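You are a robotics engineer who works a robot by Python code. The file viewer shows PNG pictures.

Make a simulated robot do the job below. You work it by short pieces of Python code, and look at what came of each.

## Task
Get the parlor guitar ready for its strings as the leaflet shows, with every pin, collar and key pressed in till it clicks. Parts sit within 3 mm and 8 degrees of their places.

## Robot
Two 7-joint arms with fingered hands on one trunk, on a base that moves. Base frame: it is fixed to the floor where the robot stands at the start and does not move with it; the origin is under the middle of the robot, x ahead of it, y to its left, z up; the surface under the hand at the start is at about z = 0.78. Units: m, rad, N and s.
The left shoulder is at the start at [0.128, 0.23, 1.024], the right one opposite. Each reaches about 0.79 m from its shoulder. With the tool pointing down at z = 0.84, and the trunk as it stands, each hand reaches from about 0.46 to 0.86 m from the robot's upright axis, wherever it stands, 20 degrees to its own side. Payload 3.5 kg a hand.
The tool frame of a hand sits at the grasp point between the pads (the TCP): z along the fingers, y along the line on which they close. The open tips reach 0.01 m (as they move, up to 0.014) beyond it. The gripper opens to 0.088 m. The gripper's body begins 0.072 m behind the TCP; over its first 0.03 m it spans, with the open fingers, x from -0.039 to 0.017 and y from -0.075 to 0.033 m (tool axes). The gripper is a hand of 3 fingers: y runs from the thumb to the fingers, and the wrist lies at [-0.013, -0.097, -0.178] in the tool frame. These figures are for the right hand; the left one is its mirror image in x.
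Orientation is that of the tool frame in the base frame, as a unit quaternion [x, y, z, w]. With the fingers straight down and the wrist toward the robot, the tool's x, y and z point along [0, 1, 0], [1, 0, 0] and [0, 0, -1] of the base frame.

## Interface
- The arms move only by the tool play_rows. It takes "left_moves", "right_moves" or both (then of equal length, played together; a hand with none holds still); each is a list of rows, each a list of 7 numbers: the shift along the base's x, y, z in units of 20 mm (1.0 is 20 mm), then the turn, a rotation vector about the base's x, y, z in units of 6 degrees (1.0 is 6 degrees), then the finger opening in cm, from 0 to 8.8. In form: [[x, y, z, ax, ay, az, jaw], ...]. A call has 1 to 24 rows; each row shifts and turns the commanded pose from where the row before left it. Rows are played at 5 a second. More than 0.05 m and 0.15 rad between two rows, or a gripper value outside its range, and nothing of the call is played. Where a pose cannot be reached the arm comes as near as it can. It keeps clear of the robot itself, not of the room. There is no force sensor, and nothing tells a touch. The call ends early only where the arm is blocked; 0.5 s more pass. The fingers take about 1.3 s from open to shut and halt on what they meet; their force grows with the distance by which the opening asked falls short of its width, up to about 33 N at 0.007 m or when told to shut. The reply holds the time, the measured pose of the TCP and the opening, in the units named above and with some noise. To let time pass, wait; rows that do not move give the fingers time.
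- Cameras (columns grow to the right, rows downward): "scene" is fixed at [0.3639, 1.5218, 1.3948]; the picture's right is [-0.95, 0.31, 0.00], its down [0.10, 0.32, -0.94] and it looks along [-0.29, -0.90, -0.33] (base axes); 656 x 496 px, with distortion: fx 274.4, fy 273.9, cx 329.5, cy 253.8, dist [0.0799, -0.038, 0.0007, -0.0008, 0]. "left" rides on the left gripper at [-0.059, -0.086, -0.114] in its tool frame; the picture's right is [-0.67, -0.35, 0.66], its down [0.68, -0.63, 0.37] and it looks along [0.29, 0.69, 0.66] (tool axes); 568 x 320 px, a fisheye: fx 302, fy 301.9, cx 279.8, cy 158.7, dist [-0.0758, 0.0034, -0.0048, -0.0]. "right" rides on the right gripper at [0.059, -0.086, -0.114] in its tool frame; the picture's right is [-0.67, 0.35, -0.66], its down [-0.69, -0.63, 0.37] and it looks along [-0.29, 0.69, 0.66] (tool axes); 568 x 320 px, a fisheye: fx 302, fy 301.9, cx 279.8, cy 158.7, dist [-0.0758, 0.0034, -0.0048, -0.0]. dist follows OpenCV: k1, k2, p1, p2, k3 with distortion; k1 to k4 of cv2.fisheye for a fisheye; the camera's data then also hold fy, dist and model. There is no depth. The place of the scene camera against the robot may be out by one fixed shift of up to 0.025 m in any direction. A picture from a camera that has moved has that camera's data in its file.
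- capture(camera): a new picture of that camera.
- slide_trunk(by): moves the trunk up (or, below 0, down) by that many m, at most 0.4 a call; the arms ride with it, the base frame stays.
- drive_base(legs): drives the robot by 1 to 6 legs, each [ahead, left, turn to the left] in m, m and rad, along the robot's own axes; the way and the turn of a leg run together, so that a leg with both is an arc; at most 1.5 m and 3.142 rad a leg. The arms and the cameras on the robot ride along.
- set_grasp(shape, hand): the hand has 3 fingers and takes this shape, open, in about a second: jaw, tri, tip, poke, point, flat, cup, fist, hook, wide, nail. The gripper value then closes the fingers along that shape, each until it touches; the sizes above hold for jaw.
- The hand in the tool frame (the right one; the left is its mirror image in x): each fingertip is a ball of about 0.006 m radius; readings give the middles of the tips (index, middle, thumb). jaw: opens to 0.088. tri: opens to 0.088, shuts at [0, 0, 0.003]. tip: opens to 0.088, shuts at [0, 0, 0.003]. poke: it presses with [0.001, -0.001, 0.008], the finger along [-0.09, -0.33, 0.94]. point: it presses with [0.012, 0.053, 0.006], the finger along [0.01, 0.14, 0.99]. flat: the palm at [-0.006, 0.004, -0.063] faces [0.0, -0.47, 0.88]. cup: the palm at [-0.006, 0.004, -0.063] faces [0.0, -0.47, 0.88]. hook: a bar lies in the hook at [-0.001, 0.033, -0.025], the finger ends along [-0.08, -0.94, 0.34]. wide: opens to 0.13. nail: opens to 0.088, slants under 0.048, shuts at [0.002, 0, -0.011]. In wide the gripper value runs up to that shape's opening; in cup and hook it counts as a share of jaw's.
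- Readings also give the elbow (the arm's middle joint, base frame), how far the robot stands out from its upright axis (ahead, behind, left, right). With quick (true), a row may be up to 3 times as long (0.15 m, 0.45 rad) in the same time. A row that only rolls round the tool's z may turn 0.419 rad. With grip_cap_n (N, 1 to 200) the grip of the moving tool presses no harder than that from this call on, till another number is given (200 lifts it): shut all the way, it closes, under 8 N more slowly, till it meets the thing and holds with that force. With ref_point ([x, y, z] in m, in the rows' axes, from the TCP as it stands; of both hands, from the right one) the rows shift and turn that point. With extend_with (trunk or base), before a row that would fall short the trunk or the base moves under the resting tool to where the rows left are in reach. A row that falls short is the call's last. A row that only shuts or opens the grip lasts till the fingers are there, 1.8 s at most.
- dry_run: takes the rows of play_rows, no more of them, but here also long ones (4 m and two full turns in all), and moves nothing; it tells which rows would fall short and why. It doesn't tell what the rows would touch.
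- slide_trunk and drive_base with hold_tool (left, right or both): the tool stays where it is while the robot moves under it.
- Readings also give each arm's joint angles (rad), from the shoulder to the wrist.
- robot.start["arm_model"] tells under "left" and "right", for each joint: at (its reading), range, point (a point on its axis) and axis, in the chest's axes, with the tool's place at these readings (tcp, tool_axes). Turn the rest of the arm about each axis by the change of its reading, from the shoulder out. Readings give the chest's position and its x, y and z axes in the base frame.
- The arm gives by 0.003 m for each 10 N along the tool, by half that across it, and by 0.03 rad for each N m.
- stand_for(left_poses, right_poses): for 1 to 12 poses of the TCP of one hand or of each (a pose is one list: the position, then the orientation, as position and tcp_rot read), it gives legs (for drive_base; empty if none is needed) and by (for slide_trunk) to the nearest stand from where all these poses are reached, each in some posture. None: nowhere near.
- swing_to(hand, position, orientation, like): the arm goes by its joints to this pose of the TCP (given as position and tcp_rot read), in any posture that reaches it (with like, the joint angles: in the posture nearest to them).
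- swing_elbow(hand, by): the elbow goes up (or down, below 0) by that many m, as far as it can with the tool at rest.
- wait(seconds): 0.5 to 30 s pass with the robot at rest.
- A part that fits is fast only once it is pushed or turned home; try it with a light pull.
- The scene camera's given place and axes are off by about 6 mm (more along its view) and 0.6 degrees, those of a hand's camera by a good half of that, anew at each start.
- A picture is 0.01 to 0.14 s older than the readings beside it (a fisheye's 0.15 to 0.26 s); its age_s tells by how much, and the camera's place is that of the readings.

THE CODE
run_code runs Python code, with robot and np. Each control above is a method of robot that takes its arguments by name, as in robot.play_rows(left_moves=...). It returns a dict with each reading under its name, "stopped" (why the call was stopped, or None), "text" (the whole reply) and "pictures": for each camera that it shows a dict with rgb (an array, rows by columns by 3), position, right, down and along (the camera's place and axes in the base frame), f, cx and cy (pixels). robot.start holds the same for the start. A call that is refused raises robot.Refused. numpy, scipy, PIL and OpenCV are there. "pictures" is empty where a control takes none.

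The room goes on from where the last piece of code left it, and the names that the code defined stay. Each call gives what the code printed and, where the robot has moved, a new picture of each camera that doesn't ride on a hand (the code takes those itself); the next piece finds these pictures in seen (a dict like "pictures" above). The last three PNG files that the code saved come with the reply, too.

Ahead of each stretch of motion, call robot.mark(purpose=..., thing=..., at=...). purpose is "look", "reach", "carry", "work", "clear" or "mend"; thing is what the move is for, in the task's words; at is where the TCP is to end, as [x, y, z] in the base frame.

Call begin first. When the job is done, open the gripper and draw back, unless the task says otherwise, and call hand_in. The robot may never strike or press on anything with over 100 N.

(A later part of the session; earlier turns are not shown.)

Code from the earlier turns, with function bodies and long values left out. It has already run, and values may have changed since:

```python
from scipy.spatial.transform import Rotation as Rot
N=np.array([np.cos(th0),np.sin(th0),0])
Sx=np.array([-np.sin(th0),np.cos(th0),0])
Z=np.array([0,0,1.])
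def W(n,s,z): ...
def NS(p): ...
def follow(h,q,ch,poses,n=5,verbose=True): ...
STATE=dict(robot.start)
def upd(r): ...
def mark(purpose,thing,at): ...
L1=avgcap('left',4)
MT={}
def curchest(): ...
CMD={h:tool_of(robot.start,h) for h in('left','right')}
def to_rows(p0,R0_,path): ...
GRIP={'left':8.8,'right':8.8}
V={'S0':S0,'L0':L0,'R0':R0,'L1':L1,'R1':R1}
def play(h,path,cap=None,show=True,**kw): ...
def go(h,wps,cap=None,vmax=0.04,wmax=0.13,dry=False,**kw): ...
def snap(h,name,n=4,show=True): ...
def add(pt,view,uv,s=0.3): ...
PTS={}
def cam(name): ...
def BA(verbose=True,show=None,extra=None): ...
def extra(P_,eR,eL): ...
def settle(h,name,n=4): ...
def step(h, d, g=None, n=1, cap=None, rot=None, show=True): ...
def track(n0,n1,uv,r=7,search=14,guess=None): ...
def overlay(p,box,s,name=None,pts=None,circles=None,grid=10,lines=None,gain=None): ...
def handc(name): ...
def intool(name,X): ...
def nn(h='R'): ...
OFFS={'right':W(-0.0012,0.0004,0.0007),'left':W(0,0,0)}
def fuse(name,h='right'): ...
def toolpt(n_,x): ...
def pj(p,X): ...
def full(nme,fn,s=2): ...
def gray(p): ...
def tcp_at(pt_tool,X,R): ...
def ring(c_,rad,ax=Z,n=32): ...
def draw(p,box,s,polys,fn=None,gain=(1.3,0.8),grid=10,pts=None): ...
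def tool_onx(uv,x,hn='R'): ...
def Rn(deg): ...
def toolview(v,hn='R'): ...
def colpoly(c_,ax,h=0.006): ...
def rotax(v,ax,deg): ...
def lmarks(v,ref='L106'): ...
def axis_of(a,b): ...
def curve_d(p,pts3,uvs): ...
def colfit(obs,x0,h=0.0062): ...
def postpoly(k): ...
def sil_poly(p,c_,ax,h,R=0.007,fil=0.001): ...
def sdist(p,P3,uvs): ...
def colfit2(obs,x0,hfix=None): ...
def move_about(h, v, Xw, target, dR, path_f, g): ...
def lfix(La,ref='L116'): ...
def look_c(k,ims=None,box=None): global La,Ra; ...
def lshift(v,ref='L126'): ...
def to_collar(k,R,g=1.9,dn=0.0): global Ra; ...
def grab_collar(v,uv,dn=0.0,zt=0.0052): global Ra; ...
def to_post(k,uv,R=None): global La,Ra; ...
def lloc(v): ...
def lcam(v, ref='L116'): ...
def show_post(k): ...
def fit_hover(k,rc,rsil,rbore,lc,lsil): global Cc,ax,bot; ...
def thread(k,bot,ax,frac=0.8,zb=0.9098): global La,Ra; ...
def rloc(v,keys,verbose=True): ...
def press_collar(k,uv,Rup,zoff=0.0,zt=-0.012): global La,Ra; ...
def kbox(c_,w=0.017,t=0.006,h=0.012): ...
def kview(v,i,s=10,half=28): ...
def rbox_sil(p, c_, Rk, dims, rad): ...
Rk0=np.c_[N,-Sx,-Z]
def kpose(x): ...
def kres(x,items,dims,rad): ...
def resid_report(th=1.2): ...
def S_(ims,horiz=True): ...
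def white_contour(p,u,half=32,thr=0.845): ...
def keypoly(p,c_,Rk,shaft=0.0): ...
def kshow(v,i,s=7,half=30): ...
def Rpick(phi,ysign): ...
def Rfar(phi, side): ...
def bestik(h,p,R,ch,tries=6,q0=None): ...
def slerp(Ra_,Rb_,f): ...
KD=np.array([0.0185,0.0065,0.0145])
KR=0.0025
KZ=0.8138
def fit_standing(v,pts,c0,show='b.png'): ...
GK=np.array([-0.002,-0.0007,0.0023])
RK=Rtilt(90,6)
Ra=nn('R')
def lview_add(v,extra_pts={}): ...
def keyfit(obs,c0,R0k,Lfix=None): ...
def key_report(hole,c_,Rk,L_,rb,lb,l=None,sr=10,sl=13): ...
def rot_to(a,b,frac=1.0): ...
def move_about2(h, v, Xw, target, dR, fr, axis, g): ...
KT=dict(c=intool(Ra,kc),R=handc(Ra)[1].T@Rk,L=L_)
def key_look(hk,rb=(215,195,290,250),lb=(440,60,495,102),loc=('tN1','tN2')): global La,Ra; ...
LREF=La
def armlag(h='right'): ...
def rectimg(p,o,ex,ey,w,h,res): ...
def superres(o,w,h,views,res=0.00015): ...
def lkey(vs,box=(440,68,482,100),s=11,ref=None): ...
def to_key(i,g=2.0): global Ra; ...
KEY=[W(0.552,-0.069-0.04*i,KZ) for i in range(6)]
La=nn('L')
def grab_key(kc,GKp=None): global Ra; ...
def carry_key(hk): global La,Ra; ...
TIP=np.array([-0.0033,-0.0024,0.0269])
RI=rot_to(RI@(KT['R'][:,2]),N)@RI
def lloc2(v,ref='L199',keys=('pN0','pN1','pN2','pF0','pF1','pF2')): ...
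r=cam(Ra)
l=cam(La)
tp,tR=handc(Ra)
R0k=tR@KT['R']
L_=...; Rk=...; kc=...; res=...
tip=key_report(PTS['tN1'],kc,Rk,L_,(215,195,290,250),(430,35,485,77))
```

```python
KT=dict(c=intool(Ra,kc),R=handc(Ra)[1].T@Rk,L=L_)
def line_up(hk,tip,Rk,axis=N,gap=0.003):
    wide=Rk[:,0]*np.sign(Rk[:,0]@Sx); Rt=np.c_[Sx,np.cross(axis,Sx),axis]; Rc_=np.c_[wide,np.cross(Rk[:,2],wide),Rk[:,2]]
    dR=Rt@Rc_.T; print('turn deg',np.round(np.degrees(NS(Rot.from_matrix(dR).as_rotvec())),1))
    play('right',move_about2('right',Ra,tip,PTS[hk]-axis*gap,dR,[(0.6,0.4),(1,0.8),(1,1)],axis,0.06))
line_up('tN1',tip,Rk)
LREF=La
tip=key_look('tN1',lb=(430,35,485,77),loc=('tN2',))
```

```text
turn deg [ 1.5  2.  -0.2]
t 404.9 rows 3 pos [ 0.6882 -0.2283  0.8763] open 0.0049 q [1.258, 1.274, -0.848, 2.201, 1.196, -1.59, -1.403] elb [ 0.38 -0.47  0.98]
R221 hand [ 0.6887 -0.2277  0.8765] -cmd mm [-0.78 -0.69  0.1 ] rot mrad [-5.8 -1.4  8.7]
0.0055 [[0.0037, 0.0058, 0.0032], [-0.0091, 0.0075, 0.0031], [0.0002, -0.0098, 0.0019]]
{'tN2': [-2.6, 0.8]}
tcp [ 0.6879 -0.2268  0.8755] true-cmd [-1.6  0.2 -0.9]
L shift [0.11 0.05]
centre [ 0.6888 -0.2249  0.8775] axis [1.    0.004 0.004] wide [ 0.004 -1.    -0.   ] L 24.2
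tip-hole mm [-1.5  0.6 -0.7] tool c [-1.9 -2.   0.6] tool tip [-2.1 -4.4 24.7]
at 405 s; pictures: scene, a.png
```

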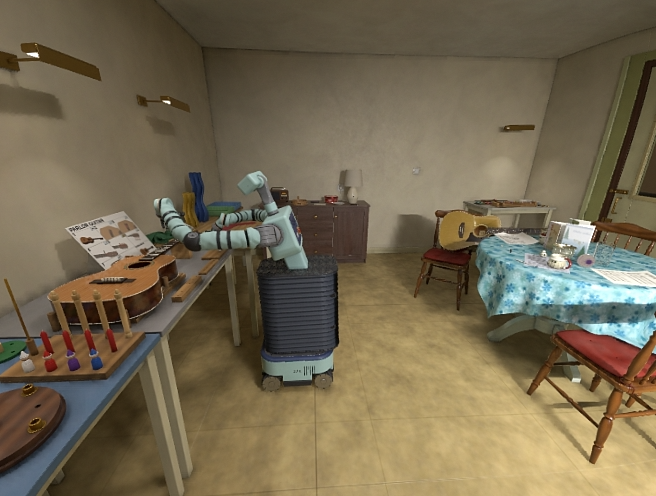

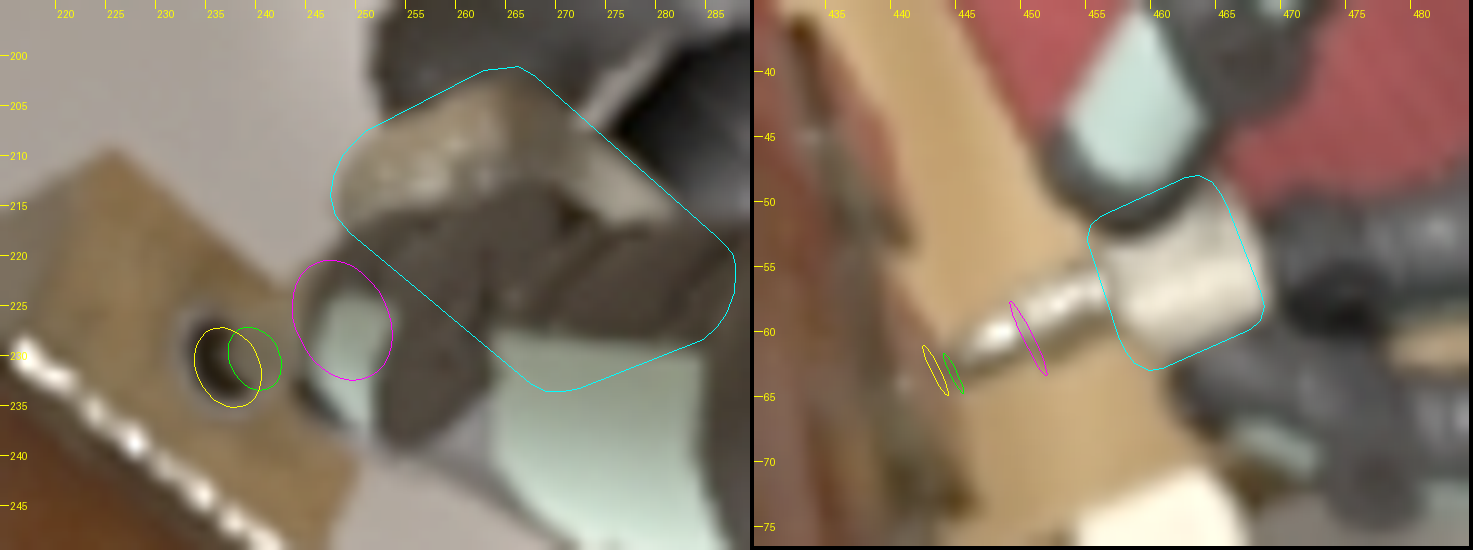

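```python
def seat_key(dist,lat,axis=N,push=0.0175,box=(432,45,474,77),patch=(444,97)):
    global Ra
    p0,R0_=CMD['right']; pz=p0+lat+axis*dist; base=armlag()@NS(axis)
    play('right',[(p0+lat+axis*dist*f,R0_,0.0) for f in (0.15,0.45,0.75,1.0)],cap=8)
    upd(robot.wait(seconds=0.5)); lag=armlag()@NS(axis)-base; print('lag at stop',round(lag,1))
    L0_=nn('L'); snap('left',L0_,show=False)
    if lag>2.0:
        lkey([L0_],box=box).save('a.png'); return
    mark('work','key',pz)
    play('right',[(pz+axis*d,R0_,0.0) for d in (0.0005,0.2*push,0.42*push,0.65*push,0.85*push,push,push)],cap=33)
    upd(robot.wait(seconds=0.5)); print('lag pressed',round(armlag()@NS(axis)-base,1))
    L1_=nn('L'); snap('left',L1_,show=False)
    play('right',[(pz+axis*d,R0_,0.0) for d in (0.6*push,0.27*push,0.0015)],show=False)
    play('right',[(pz+axis*d,R0_,0.0) for d in (0.0015,0.0015,0.0015,-0.0005,-0.003,-0.0055)],cap=1.5)
    upd(robot.wait(seconds=0.5)); print('lag pulled',round(armlag()@NS(axis)-base,1))
    L2_=nn('L'); snap('left',L2_,show=False); Ra=nn('R'); snap('right',Ra)
    lkey([L0_,L1_,L2_],box=box).save('a.png')
    overlay(cam(Ra),(215,195,290,250),10,'b.png',grid=5,gain=(1.5,0.7))
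LREF='L199'
seat_key(0.0102,W(0,-0.0006,0.0001))
```

```text
t 406.4 rows 4 pos [ 0.6991 -0.2289  0.8764] open 0.0055 q [1.267, 1.26, -0.848, 2.161, 1.194, -1.573, -1.433] elb [ 0.38 -0.47  0.97]
lag at stop 0.1
t 408.3 rows 7 pos [ 0.7021 -0.2284  0.8775] open 0.0026 q [1.272, 1.239, -0.855, 2.117, 1.19, -1.555, -1.466] elb [ 0.39 -0.46  0.97]
lag pressed 8.0
t 411.3 rows 6 pos [ 0.6936 -0.2285  0.8767] open 0.0038 q [1.262, 1.271, -0.848, 2.18, 1.192, -1.578, -1.421] elb [ 0.38 -0.47  0.97]
lag pulled -0.0
R226 hand [ 0.6935 -0.2284  0.8768] -cmd mm [-0.66 -0.83  0.3 ] rot mrad [-6.4 -1.7  9.2]
L223 [-2.3  1.6] L224 [-3.9  4.4] L225 [-2.   1.4]
at 412 s; pictures: scene, a.png, b.png
```

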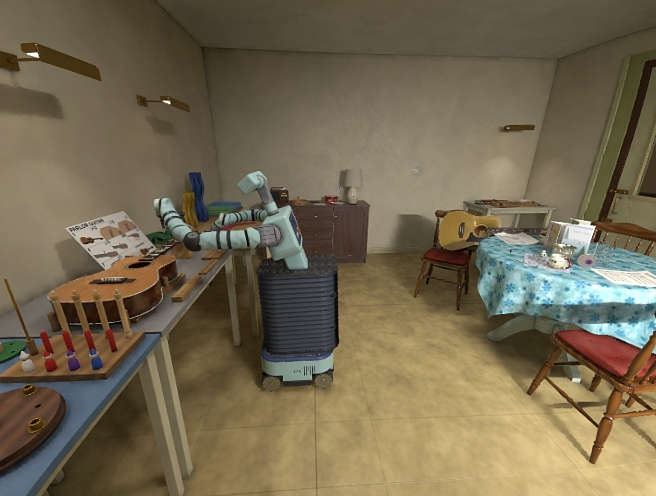

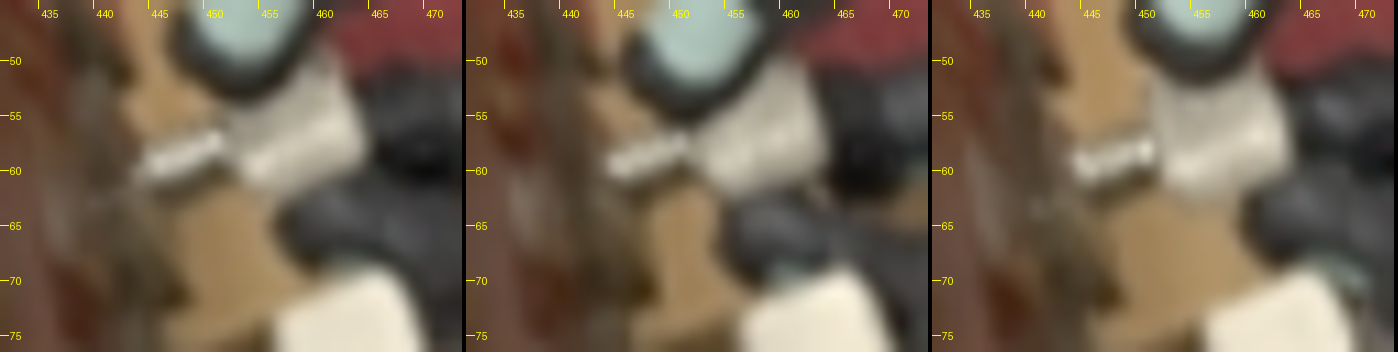

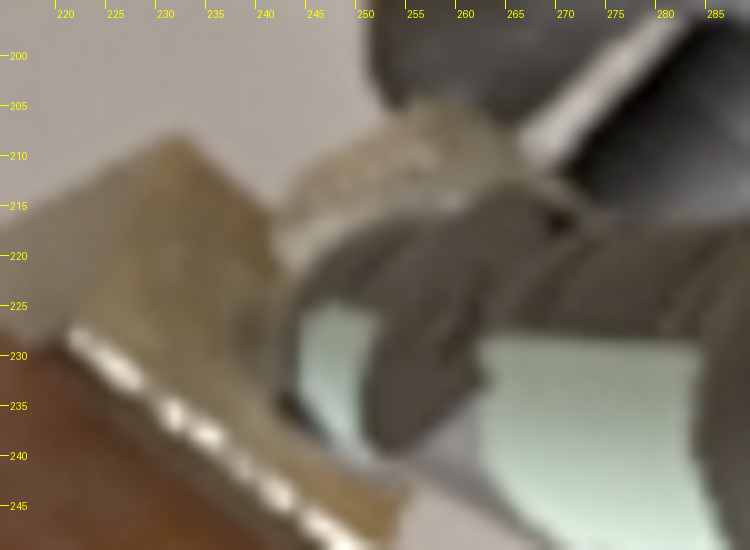

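```python
to_key(2)
```

```text
t 416.8 rows 18 pos [ 0.55   -0.1495  0.8484] open 0.0182 q [1.264, 1.342, -0.78, 2.021, 2.367, -1.258, -0.365] elb [ 0.37 -0.48  0.99]
R227 hand [ 0.5515 -0.1497  0.8488] -cmd mm [-0.31 -0.84 -0.63] rot mrad [-3.2 -5.6  3.3]
0.0182 [[0.0048, 0.0165, 0.0029], [-0.0087, 0.016, 0.0037], [-0.0001, -0.0167, 0.0027]]
at 417 s; pictures: scene, a.png, b.png
```

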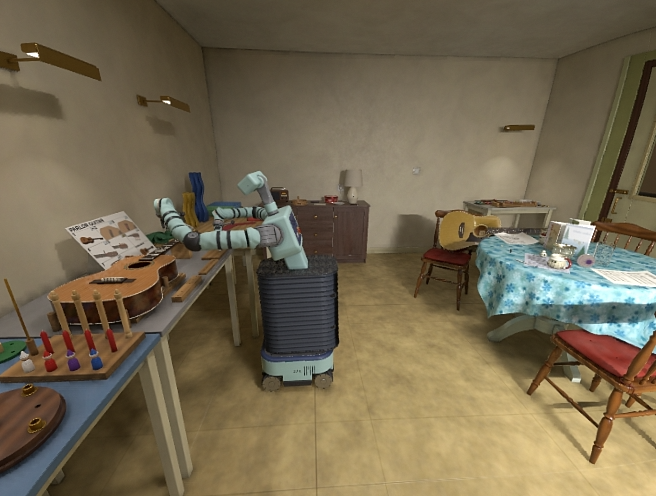

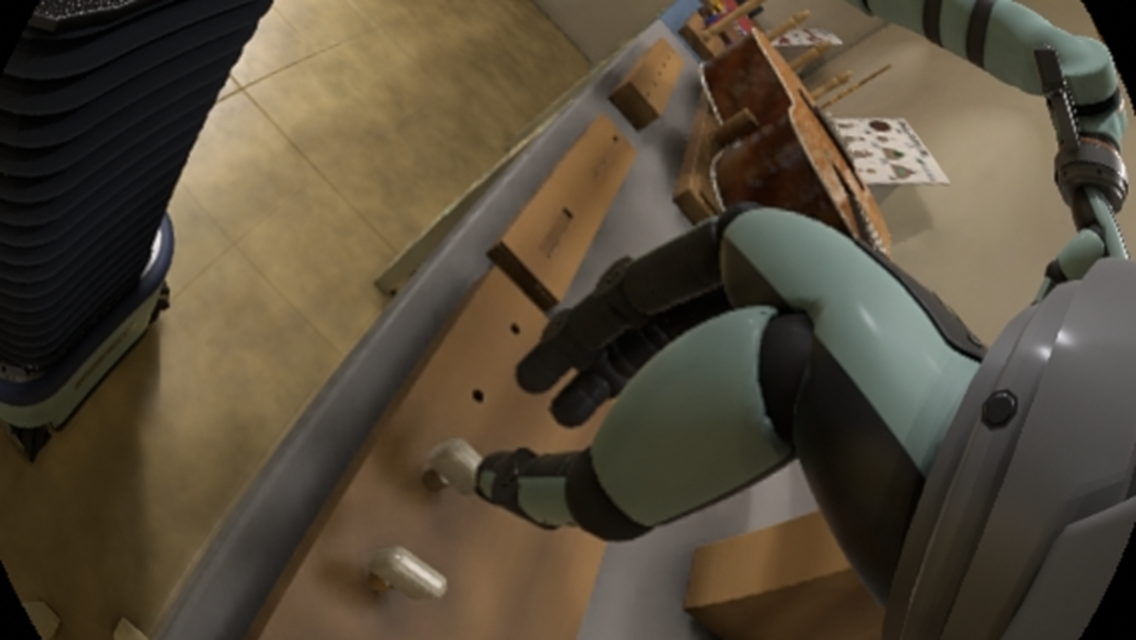

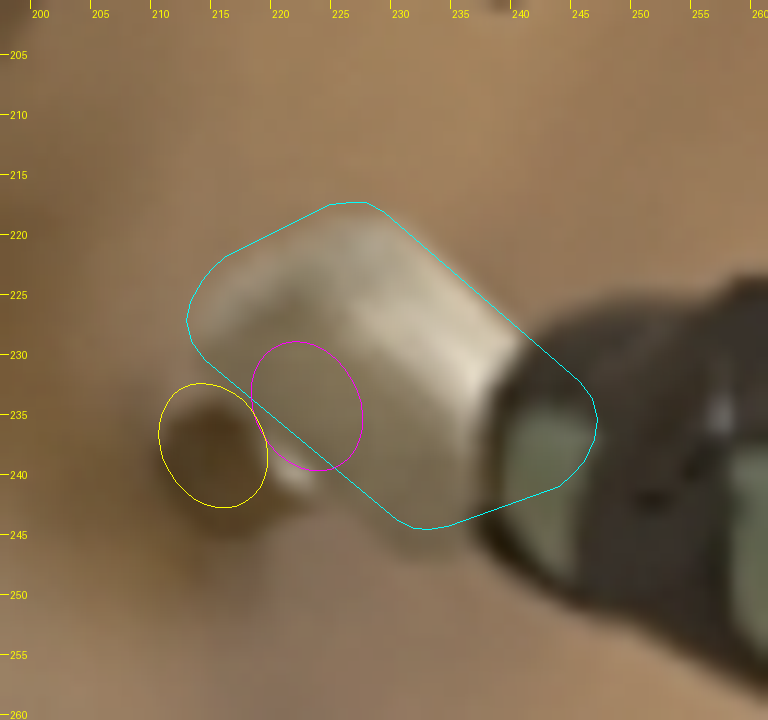

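```python
f_=lambda x,y,b=(198,201),s=12:(x/s+b[0]-.5,y/s+b[1]-.5)
pts=[f_(*q) for q in [(222,272),(280,236),(350,217),(420,248),(490,312),(425,562),(370,532),(190,335),(203,372)]]
kc,Rk=fit_standing(Ra,pts,KEY[2])
```

```text
key [ 0.5524 -0.15    0.8138] yaw deg -4.8 [ 0.1  0.5 -0.2  0.4  0.8  0.6  0.3 -0.1  0.3 -0.8] tcp [ 0.5505 -0.1492  0.8492]
at 417 s; pictures: b.png
```

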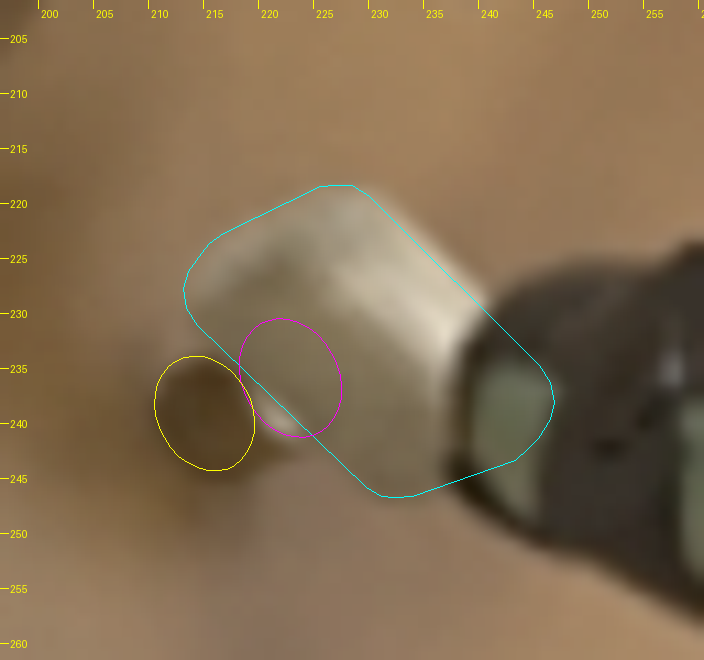

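```python
grab_key(kc,np.array([-0.0025,-0.0007,0.0023]))
if STATE['right_opening']>0.002:
    carry_key('tN2')
```

```text
t 418.3 rows 4 pos [ 0.5501 -0.1491  0.8156] open 0.0182 q [1.19, 1.316, -0.792, 2.021, 2.292, -1.21, -0.414] elb [ 0.37 -0.48  0.97]
t 419.8 rows 1 pos [ 0.5502 -0.1488  0.816 ] open 0.0015 q [1.192, 1.316, -0.794, 2.021, 2.292, -1.21, -0.41] elb [ 0.37 -0.48  0.97]
0.0015 [[0.0046, 0.0075, 0.0032], [-0.0099, 0.0064, 0.0043], [-0.0001, -0.0091, 0.0036]]
at 420 s; pictures: scene
```

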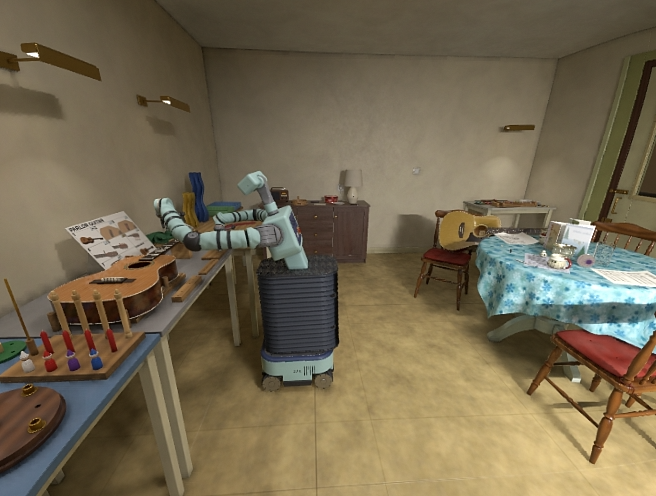

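```python
Rb=nn('R'); snap('right',Rb)
print([ (k,V[k].get('tips')) for k in ['R220','R221','R222','R223','R224','R225','R226'] if k in V])
p=cam(Rb)
draw(p,(205,185,305,265),10,keypoly(p,kc,Rk),'b.png',grid=5)
```

```text
R228 hand [ 0.5497 -0.1493  0.8169] -cmd mm [-1.52 -0.42  0.53] rot mrad [-3.8 -4.4  2.6]
[('R221', [[0.0037, 0.0058, 0.0032], [-0.0091, 0.0075, 0.0031], [0.0002, -0.0098, 0.0019]]), ('R226', [[0.0053, 0.0074, 0.0034], [-0.0085, 0.0074, 0.0039], [-0.0001, -0.011, 0.0027]])]
at 420 s; pictures: b.png
```

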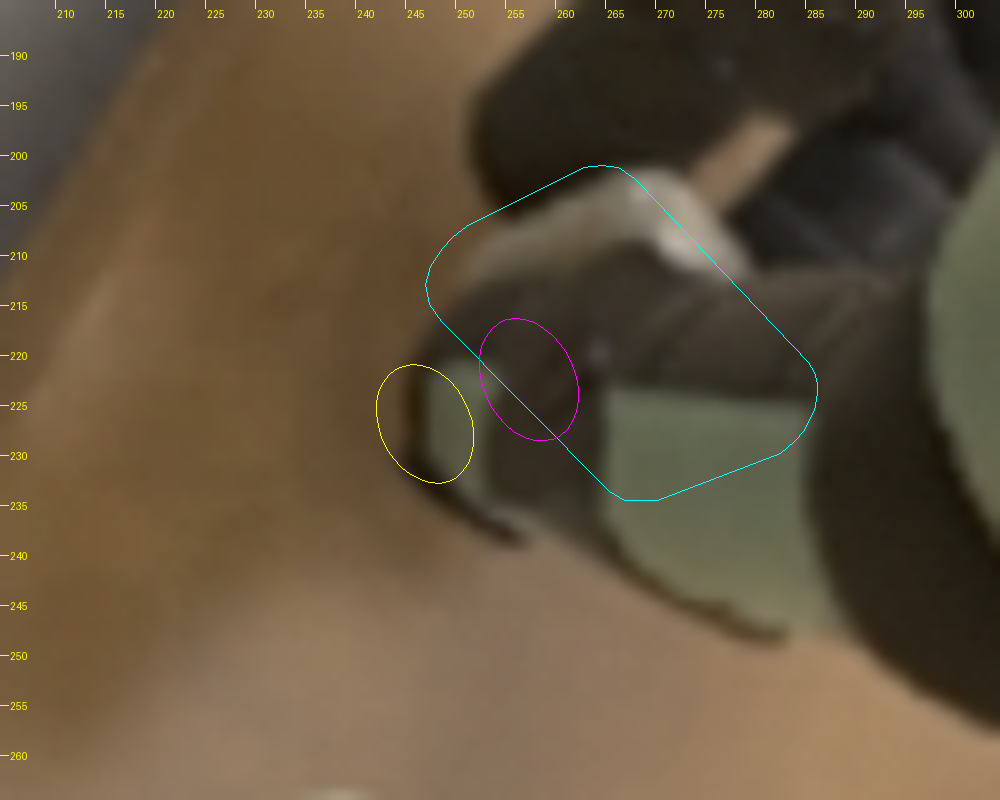

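```python
carry_key('tN2')
```

```text
t 425.0 rows 18 pos [ 0.6767 -0.2713  0.8764] open 0.0 q [1.115, 1.408, -0.752, 2.246, 1.126, -1.463, -1.487] elb [ 0.34 -0.5   0.98]
R229 hand [ 0.6766 -0.2702  0.8781] -cmd mm [-3.35 -0.36  1.15] rot mrad [-5.  -3.6 -1.9]
0.0 [[0.0046, 0.0049, 0.003], [-0.0087, 0.0053, 0.0034], [0.0014, -0.0062, 0.0022]] armlag [ 8.2  0.7 -2. ]
[-1.8716  1.3925]
at 426 s; pictures: scene, a.png, b.png, c.png
```

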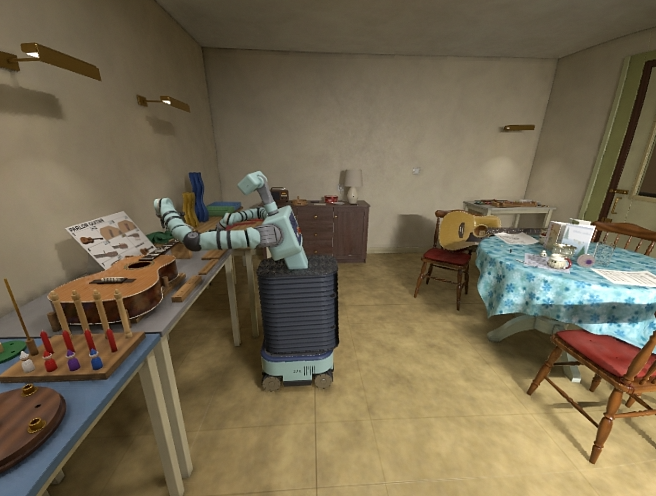

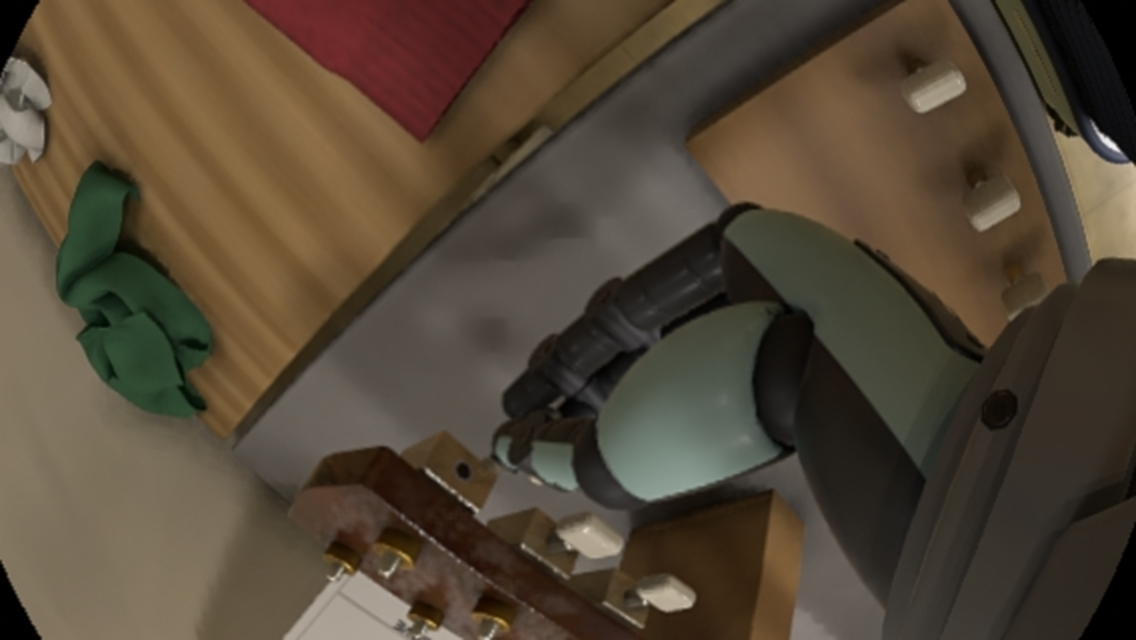

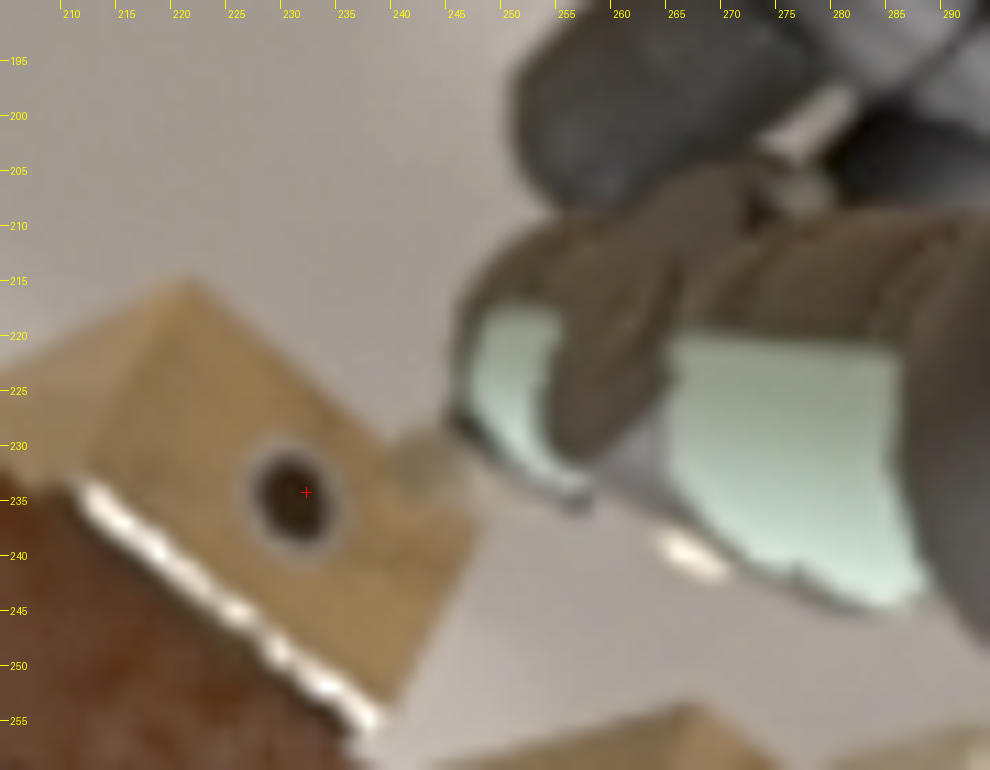

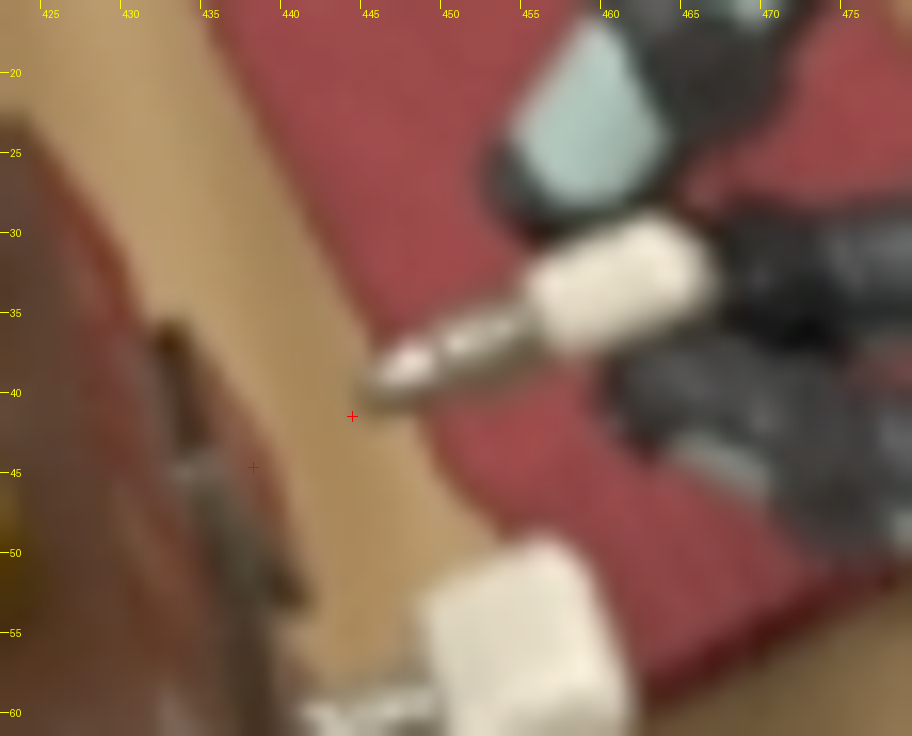

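```python
lloc2(La); rloc(Ra,['tN2'])
r=cam(Ra); l=cam(La)
c0=toolpt(Ra,KT['c']); R0k=handc(Ra)[1]@KT['R']
def pol(p,c_,Rk,L_=0.0243): 
    a=Rk[:,2]; return [rbox_sil(p,c_,Rk,KD,KR),(ring(c_+a*0.016,0.0035,a),(255,0,255)),(ring(c_+a*L_,0.0019,a),(0,255,0))]
draw(r,(230,195,295,250),14,pol(r,c0,R0k),'a.png',gain=(1.7,0.65),grid=5)
draw(l,(438,15,480,50),22,pol(l,c0,R0k),'b.png',gain=(1.1,0.8),grid=5)
print(KT)
```

```text
{'tN2': [-1.1, 0.7]}
tcp [ 0.6762 -0.2704  0.8774] true-cmd [-3.7 -0.5  0.4]
{'c': array([-0.0019, -0.002 ,  0.0006]), 'R': array([[ 0.9998,  0.0206, -0.0063],
       [-0.0211,  0.9947, -0.1003],
       [ 0.0042,  0.1004,  0.9949]]), 'L': np.float64(0.02421749439687157)}
at 426 s; pictures: a.png, b.png
```

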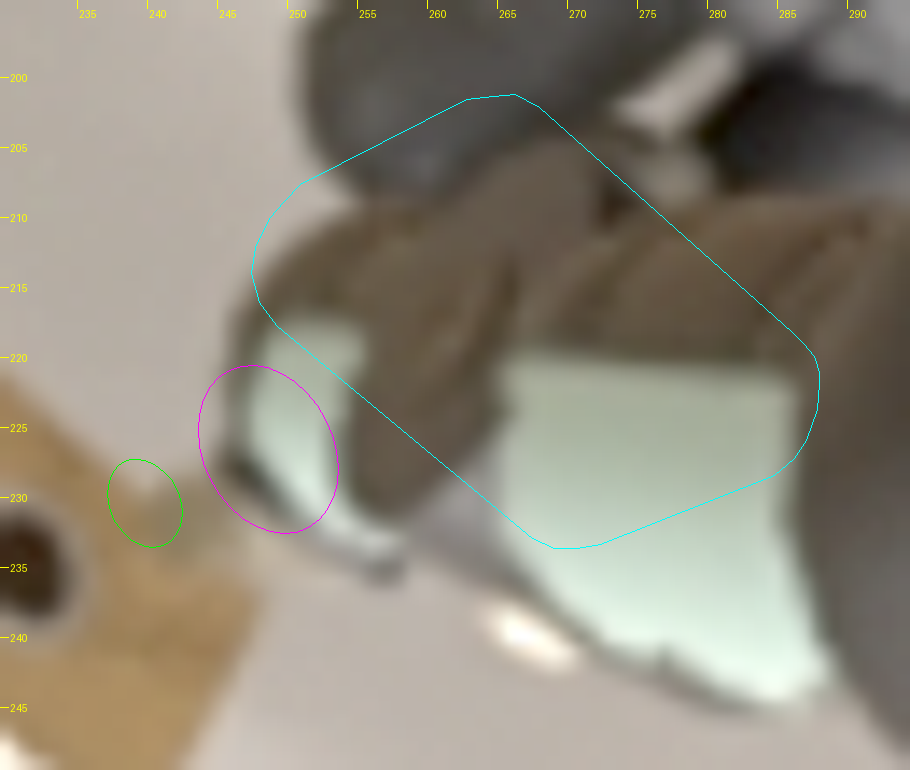

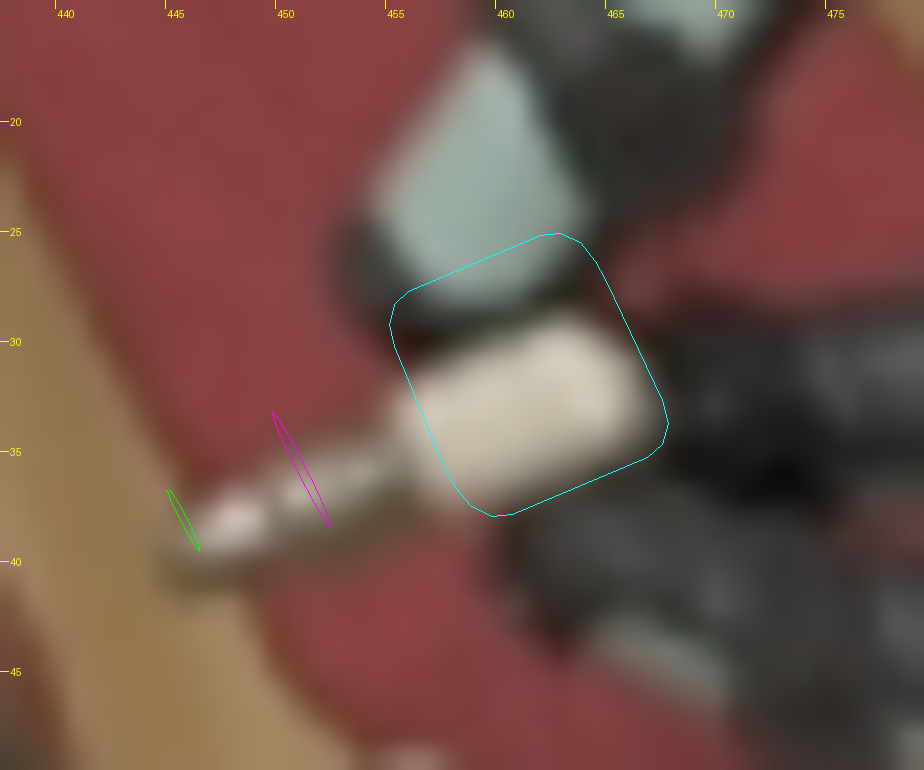

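```python
obs=[(r,'tip',(242.3,231.8)),(l,'tip',(445.3,39.9)),(l,'line',[(450,38.0),(455,36.2)]),
 (r,'sil',[(264,239.3),(267,241.7),(270,242.6),(280.3,207)]),
 (l,'sil',[(458.5,37.9),(463,36.2),(466.6,34.3),(466.5,31),(455.4,33.3)])]
for roll in (0,-20,20,-35,35):
    R1=Rot.from_rotvec(N*np.radians(roll)).as_matrix()@R0k
    kc,Rk,L_,res=keyfit(obs,c0+Sx*0.002,R1)
    print(roll,np.round(NS(Rk[:,0]),2),np.round(NS(Rk[:,2]),2),np.round(intool(Ra,kc)*1000,1),res,round(float((res[3:]**2).sum()),2))
```

```text
0 [-0.09 -0.83 -0.55] [ 0.99 -0.11 -0.  ] [-6.7 -2.2  1.8] [-0.4  0.1  1.   0.1  0.4  0.   0.8 -0.2  0.2  0.7  0.5  0.  -0.3  0.   0.2] 1.76
-20 [-0.09 -0.82 -0.57] [ 0.99 -0.11 -0.  ] [-6.6 -2.2  1.7] [-0.4  0.1  1.   0.1  0.4  0.   0.7 -0.3  0.2  0.6  0.6 -0.  -0.3  0.   0.1] 1.61
20 [-0.09 -0.81 -0.57] [ 0.99 -0.1  -0.  ] [-6.6 -2.2  1.7] [-0.4  0.1  1.   0.1  0.3  0.   0.7 -0.3  0.2  0.5  0.6 -0.1 -0.4  0.   0.1] 1.51
-35 [-0.09 -0.83 -0.55] [ 0.99 -0.11 -0.  ] [-6.7 -2.2  1.8] [-0.4  0.1  1.   0.1  0.4  0.   0.8 -0.2  0.2  0.7  0.5  0.  -0.3  0.   0.2] 1.76
35 [-0.08 -0.8  -0.59] [ 0.99 -0.1  -0.  ] [-6.5 -2.2  1.7] [-0.4  0.2  1.   0.1  0.3 -0.   0.5 -0.4  0.2  0.4  0.7 -0.2 -0.5  0.   0. ] 1.49
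at 426 s; pictures: none, as the robot has not moved
```

```python
kc,Rk,L_,res=keyfit(obs,c0+Sx*0.002,R0k)
tip=key_report(PTS['tN2'],kc,Rk,L_,(230,195,295,250),(438,15,480,50),sr=10,sl=15)
```

```text
centre [ 0.6782 -0.2637  0.8794] axis [ 0.994 -0.109 -0.003] wide [-0.092 -0.827 -0.554] L 24.3
tip-hole mm [-11.9   0.1   0.9] tool c [-6.7 -2.2  1.8] tool tip [-4.3 -3.5 26. ]
at 426 s; pictures: a.png
```

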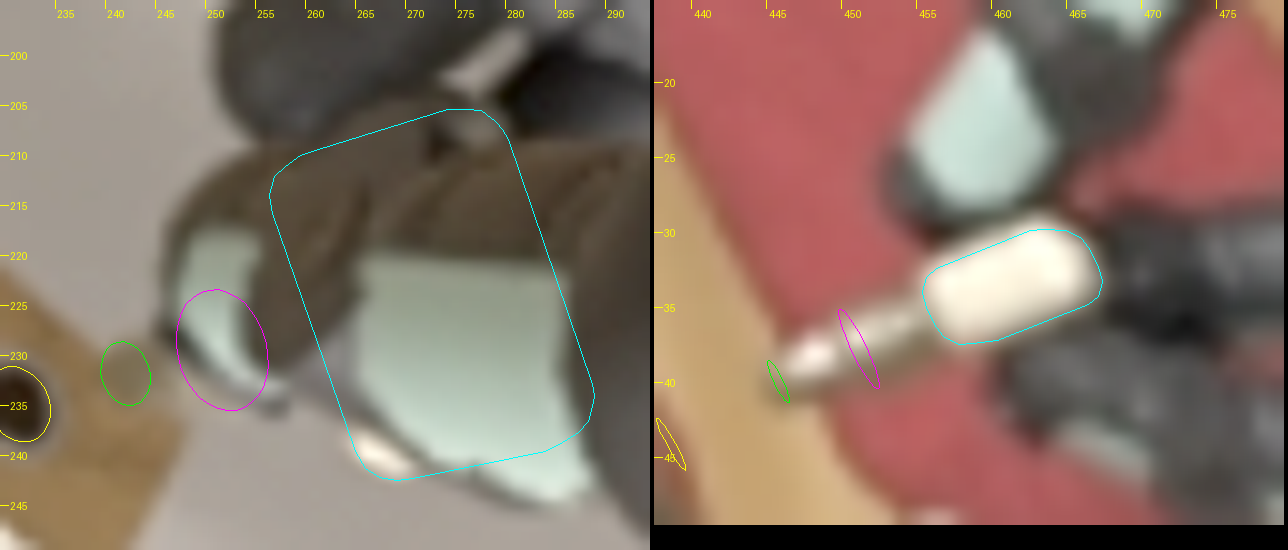

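```python
print(KD,KR)
KT=dict(c=intool(Ra,kc),R=handc(Ra)[1].T@Rk,L=L_)
def lineup_path(hk,tip,Rk,axis,gap,fr,g=0.06):
    wide=Rk[:,0]*np.sign(Rk[:,0]@Sx); Rt=np.c_[Sx,np.cross(axis,Sx),axis]; Rc_=np.c_[wide,np.cross(Rk[:,2],wide),Rk[:,2]]
    dR=Rt@Rc_.T; print('turn deg',np.round(np.degrees(NS(Rot.from_matrix(dR).as_rotvec())),1))
    return move_about2('right',Ra,tip,PTS[hk]-axis*gap,dR,fr,axis,g)
path=lineup_path('tN2',tip,Rk,N,0.004,[(0.15,0.05),(0.36,0.2),(0.57,0.4),(0.78,0.65),(0.93,0.88),(1,1)])
pe,Re,_=path[-1]
test=path+[(pe+N*0.012,Re,0.06),(pe+N*0.03,Re,0.06)]
print(robot.dry_run(right_moves=to_rows(*CMD['right'],test))['text'])
follow('right',np.array(STATE['right_joint angles']),curchest(),[(str(i),p,R) for i,(p,R,g) in enumerate(test)])
```

```text
[0.0185 0.0065 0.0145] 0.0025
turn deg [-33.6   1.7   6.1]
every row is in reach
right fingertips at the last pose, as now bent (base frame): [[0.629, -0.448, 0.879], [0.631, -0.437, 0.87], [0.63, -0.438, 0.885]]
   0 [ 1.15  1.38 -0.79  2.22  1.13 -1.52 -1.53] 0.0 0.27 0.29 [ 0.35 -0.49  0.98]
   1 [ 1.2   1.37 -0.85  2.22  1.14 -1.61 -1.57] 0.0 0.29 0.29 [ 0.36 -0.49  0.98]
   2 [ 1.26  1.36 -0.92  2.22  1.14 -1.69 -1.61] 0.0 0.29 0.3 [ 0.37 -0.48  0.99]
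   3 [ 1.33  1.35 -1.01  2.21  1.13 -1.76 -1.64] 0.0 0.3 0.3 [ 0.38 -0.48  0.99]
   4 [ 1.39  1.35 -1.1   2.21  1.12 -1.8  -1.65] 0.0 0.3 0.31 [ 0.38 -0.47  1.  ]
   5 [ 1.45  1.35 -1.17  2.2   1.12 -1.8  -1.65] 0.0 0.31 0.31 [ 0.39 -0.47  1.01]
   6 [ 1.5   1.34 -1.22  2.16  1.11 -1.76 -1.67] 0.0 0.32 0.36 [ 0.39 -0.47  1.02]
   7 [ 1.54  1.31 -1.26  2.08  1.1  -1.7  -1.71] 0.0 0.37 0.43 [ 0.4  -0.46  1.02]
at 426 s; pictures: scene
```

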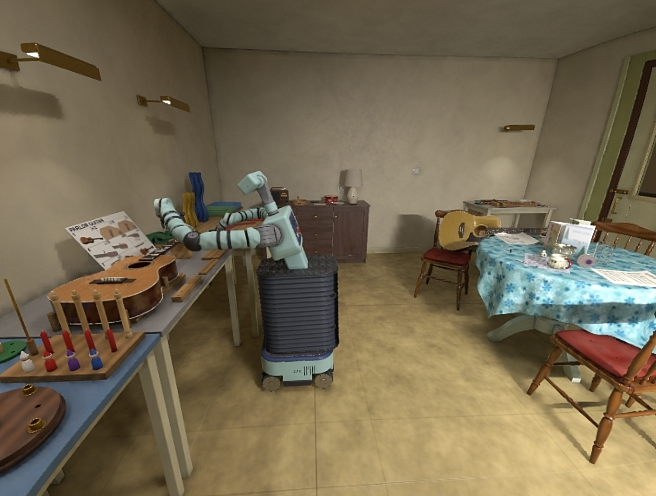

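```python
mark('carry','key',pe+N*0.012)
play('right',path)
LREF=La
tip=key_look('tN2',rb=(215,195,295,255),lb=(430,18,475,55),loc=('tN2',))
```

```text
t 427.1 rows 6 pos [ 0.6861 -0.2724  0.8805] open 0.0 q [1.271, 1.307, -0.939, 2.222, 1.134, -1.899, -1.709] elb [ 0.38 -0.47  0.98]
R231 hand [ 0.6856 -0.2732  0.8805] -cmd mm [-2.79 -0.39  0.43] rot mrad [0.6 1.8 2.6]
0.0 [[0.0046, 0.0049, 0.003], [-0.0106, 0.0059, 0.0041], [0.0003, -0.0052, 0.002]]
{'tN2': [-1.9, 2.2]}
Traceback (most recent call last):
  File "code21", line 39, in f
    if extra: out.append(extra(dict(zip(pts,X)),x[:6],x[6:12]))
                         ~~~~~^^^^^^^^^^^^^^^^^^^^^^^^^^^^^^^^
  File "code26", line 12, in extra
    return np.concatenate([(tipproj(hn,X,eR if hn=='R' else eL)[0]-uv)/1.2 for hn,X,uv in TIPOBS])
                            ~~~~~~~^^^^^^^^^^^^^^^^^^^^^^^^^^^^
  File "code26", line 10, in tipproj
    h='right' if hn=='R' else 'left'; return proj(corr(simcam(h,np.zeros(3),np.eye(3)),e),X)
                                                       ~~~~~~^^^^^^^^^^^^^^^^^^^^^^^^^
  File "code16", line 12, in simcam
    q={k:v for k,v in base.items()}; Rc=R@MT[h][1]
                      ^^^^^^^^^^
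AttributeError: 'numpy.ndarray' object has no attribute 'items'. Did you mean: 'item'?
at 428 s; pictures: scene
```

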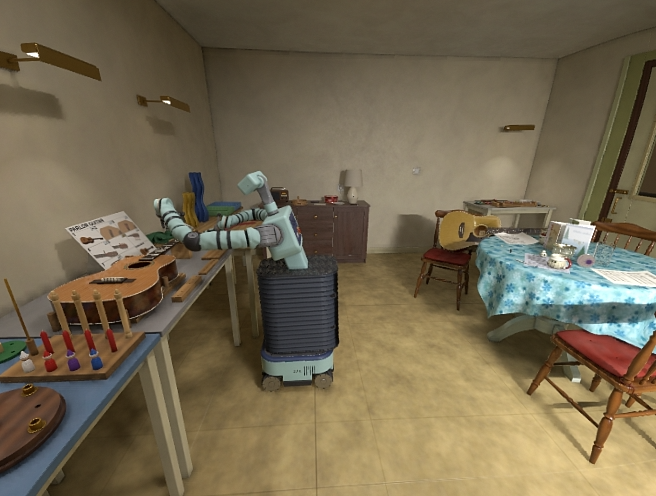

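```python
print(list(V.keys())[:12], type(L1))
R1=V['R1'] if 'R1' in V else V[Ra]
print({k:(v if np.ndim(v)<2 else '..') for k,v in R1.items()})
_CAMT={'right':R1,'left':L1}
def simcam(h,p,R):
    q=dict(_CAMT[h]); Rc=R@MT[h][1]
    q['position']=p+R@MT[h][0]; q['right'],q['down'],q['along']=Rc.T
    return q
BA(verbose=False,show=False,extra=extra)
tp,tR=handc(Ra); print('tcp',np.round(NS(tp),4),'true-cmd',np.round(NS(tp-CMD['right'][0])*1000,1))
c_=toolpt(Ra,KT['c']); Rk=handc(Ra)[1]@KT['R']
l=lcam(La,LREF); print('L shift',np.round(l['shift'],2))
tip=key_report(PTS['tN2'],c_,Rk,KT['L'],(215,195,295,255),(430,18,475,55),l=l,sr=9,sl=15)
full(Ra,'b.png')
```

```text
['S0', 'L0', 'R0', 'L1', 'R1', 'R2', 'R2b', 'R3', 'L1b', 'R4', 'R5', 'R6'] <class 'dict'>
{'position': array([0.5165, 0.1488, 1.2897]), 'right': array([ 0.1716, -0.7369,  0.6538]), 'down': array([-0.7828, -0.5049, -0.3636]), 'along': array([ 0.598 , -0.4494, -0.6636]), 'f': 302.0, 'cx': 279.8, 'cy': 158.7, 'fy': 301.9, 'dist': array([-0.0758,  0.0034, -0.0048, -0.    ]), 'model': 'fisheye', 'age_s': 0.186, 'rgb': '..', 'loose': 3}
tcp [ 0.6851 -0.2736  0.8798] true-cmd [-3.4 -0.8 -0.3]
L shift [0.11 0.1 ]
centre [ 0.6863 -0.2667  0.8778] axis [ 1.     0.002 -0.006] wide [ 0.002 -1.    -0.005] L 24.3
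tip-hole mm [-3.7 -0.3 -0.9] tool c [-6.7 -2.2  1.8] tool tip [-4.3 -3.5 26. ]
at 428 s; pictures: a.png, b.png
```

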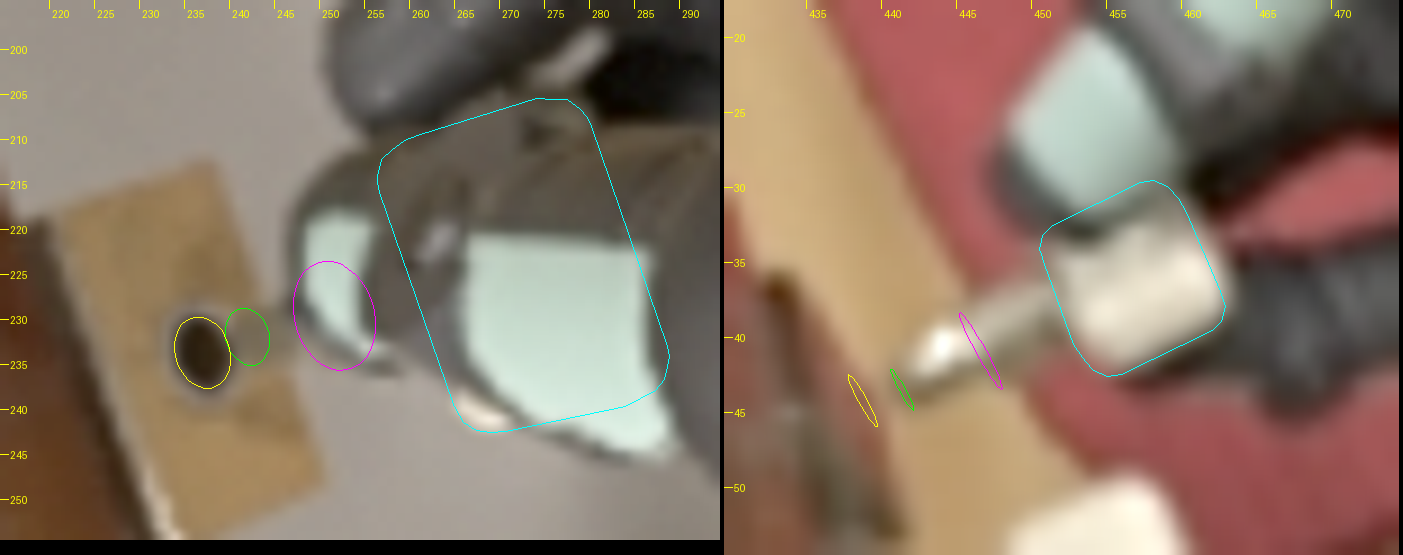

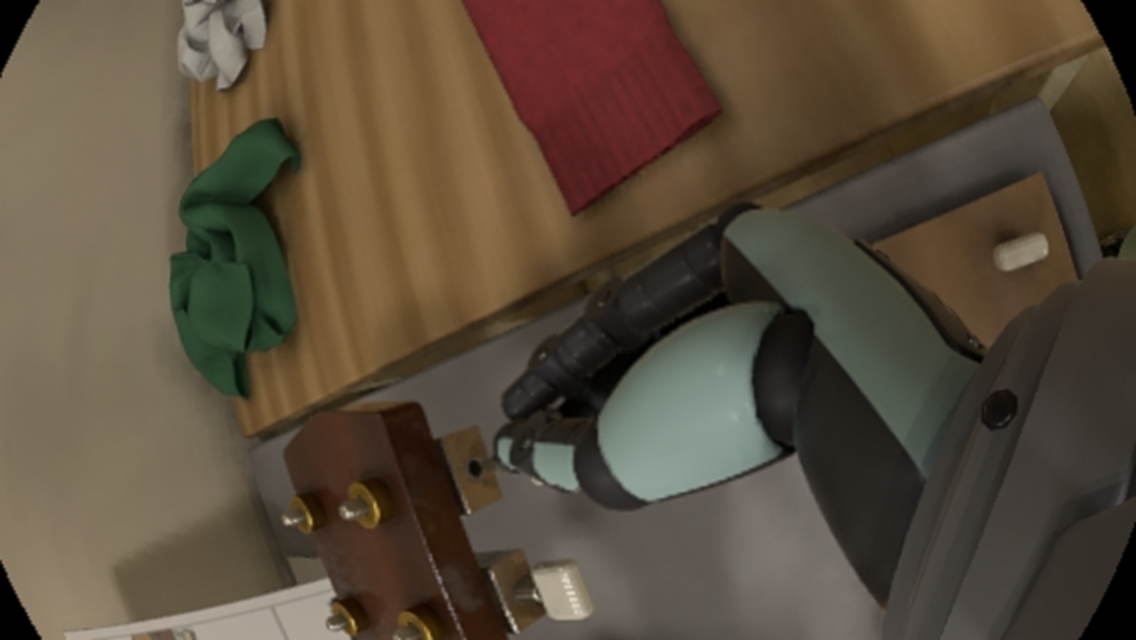

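```python
LREF='L199'
seat_key(0.0112,W(0,0.0003,0.0007),axis=N,push=0.0175,box=(428,24,470,56))
```

```text
t 428.7 rows 4 pos [ 0.697  -0.2731  0.8806] open 0.0018 q [1.281, 1.286, -0.941, 2.178, 1.122, -1.876, -1.738] elb [ 0.38 -0.47  0.98]
lag at stop 0.1
t 430.6 rows 7 pos [ 0.706  -0.2725  0.8825] open 0.0004 q [1.293, 1.264, -0.944, 2.126, 1.107, -1.848, -1.785] elb [ 0.39 -0.46  0.98]
lag pressed 4.9
t 433.4 rows 6 pos [ 0.6951 -0.2745  0.8818] open 0.0001 q [1.278, 1.293, -0.941, 2.196, 1.119, -1.89, -1.726] elb [ 0.38 -0.47  0.98]
lag pulled -1.3
R236 hand [ 0.6932 -0.2749  0.8817] -cmd mm [-0.94 -2.4   0.94] rot mrad [-7.5 -4.7  2.5]
L233 [-1.6  1. ] L234 [-3.5  3.4] L235 [0.5 0.5]
at 434 s; pictures: scene, a.png, b.png
```

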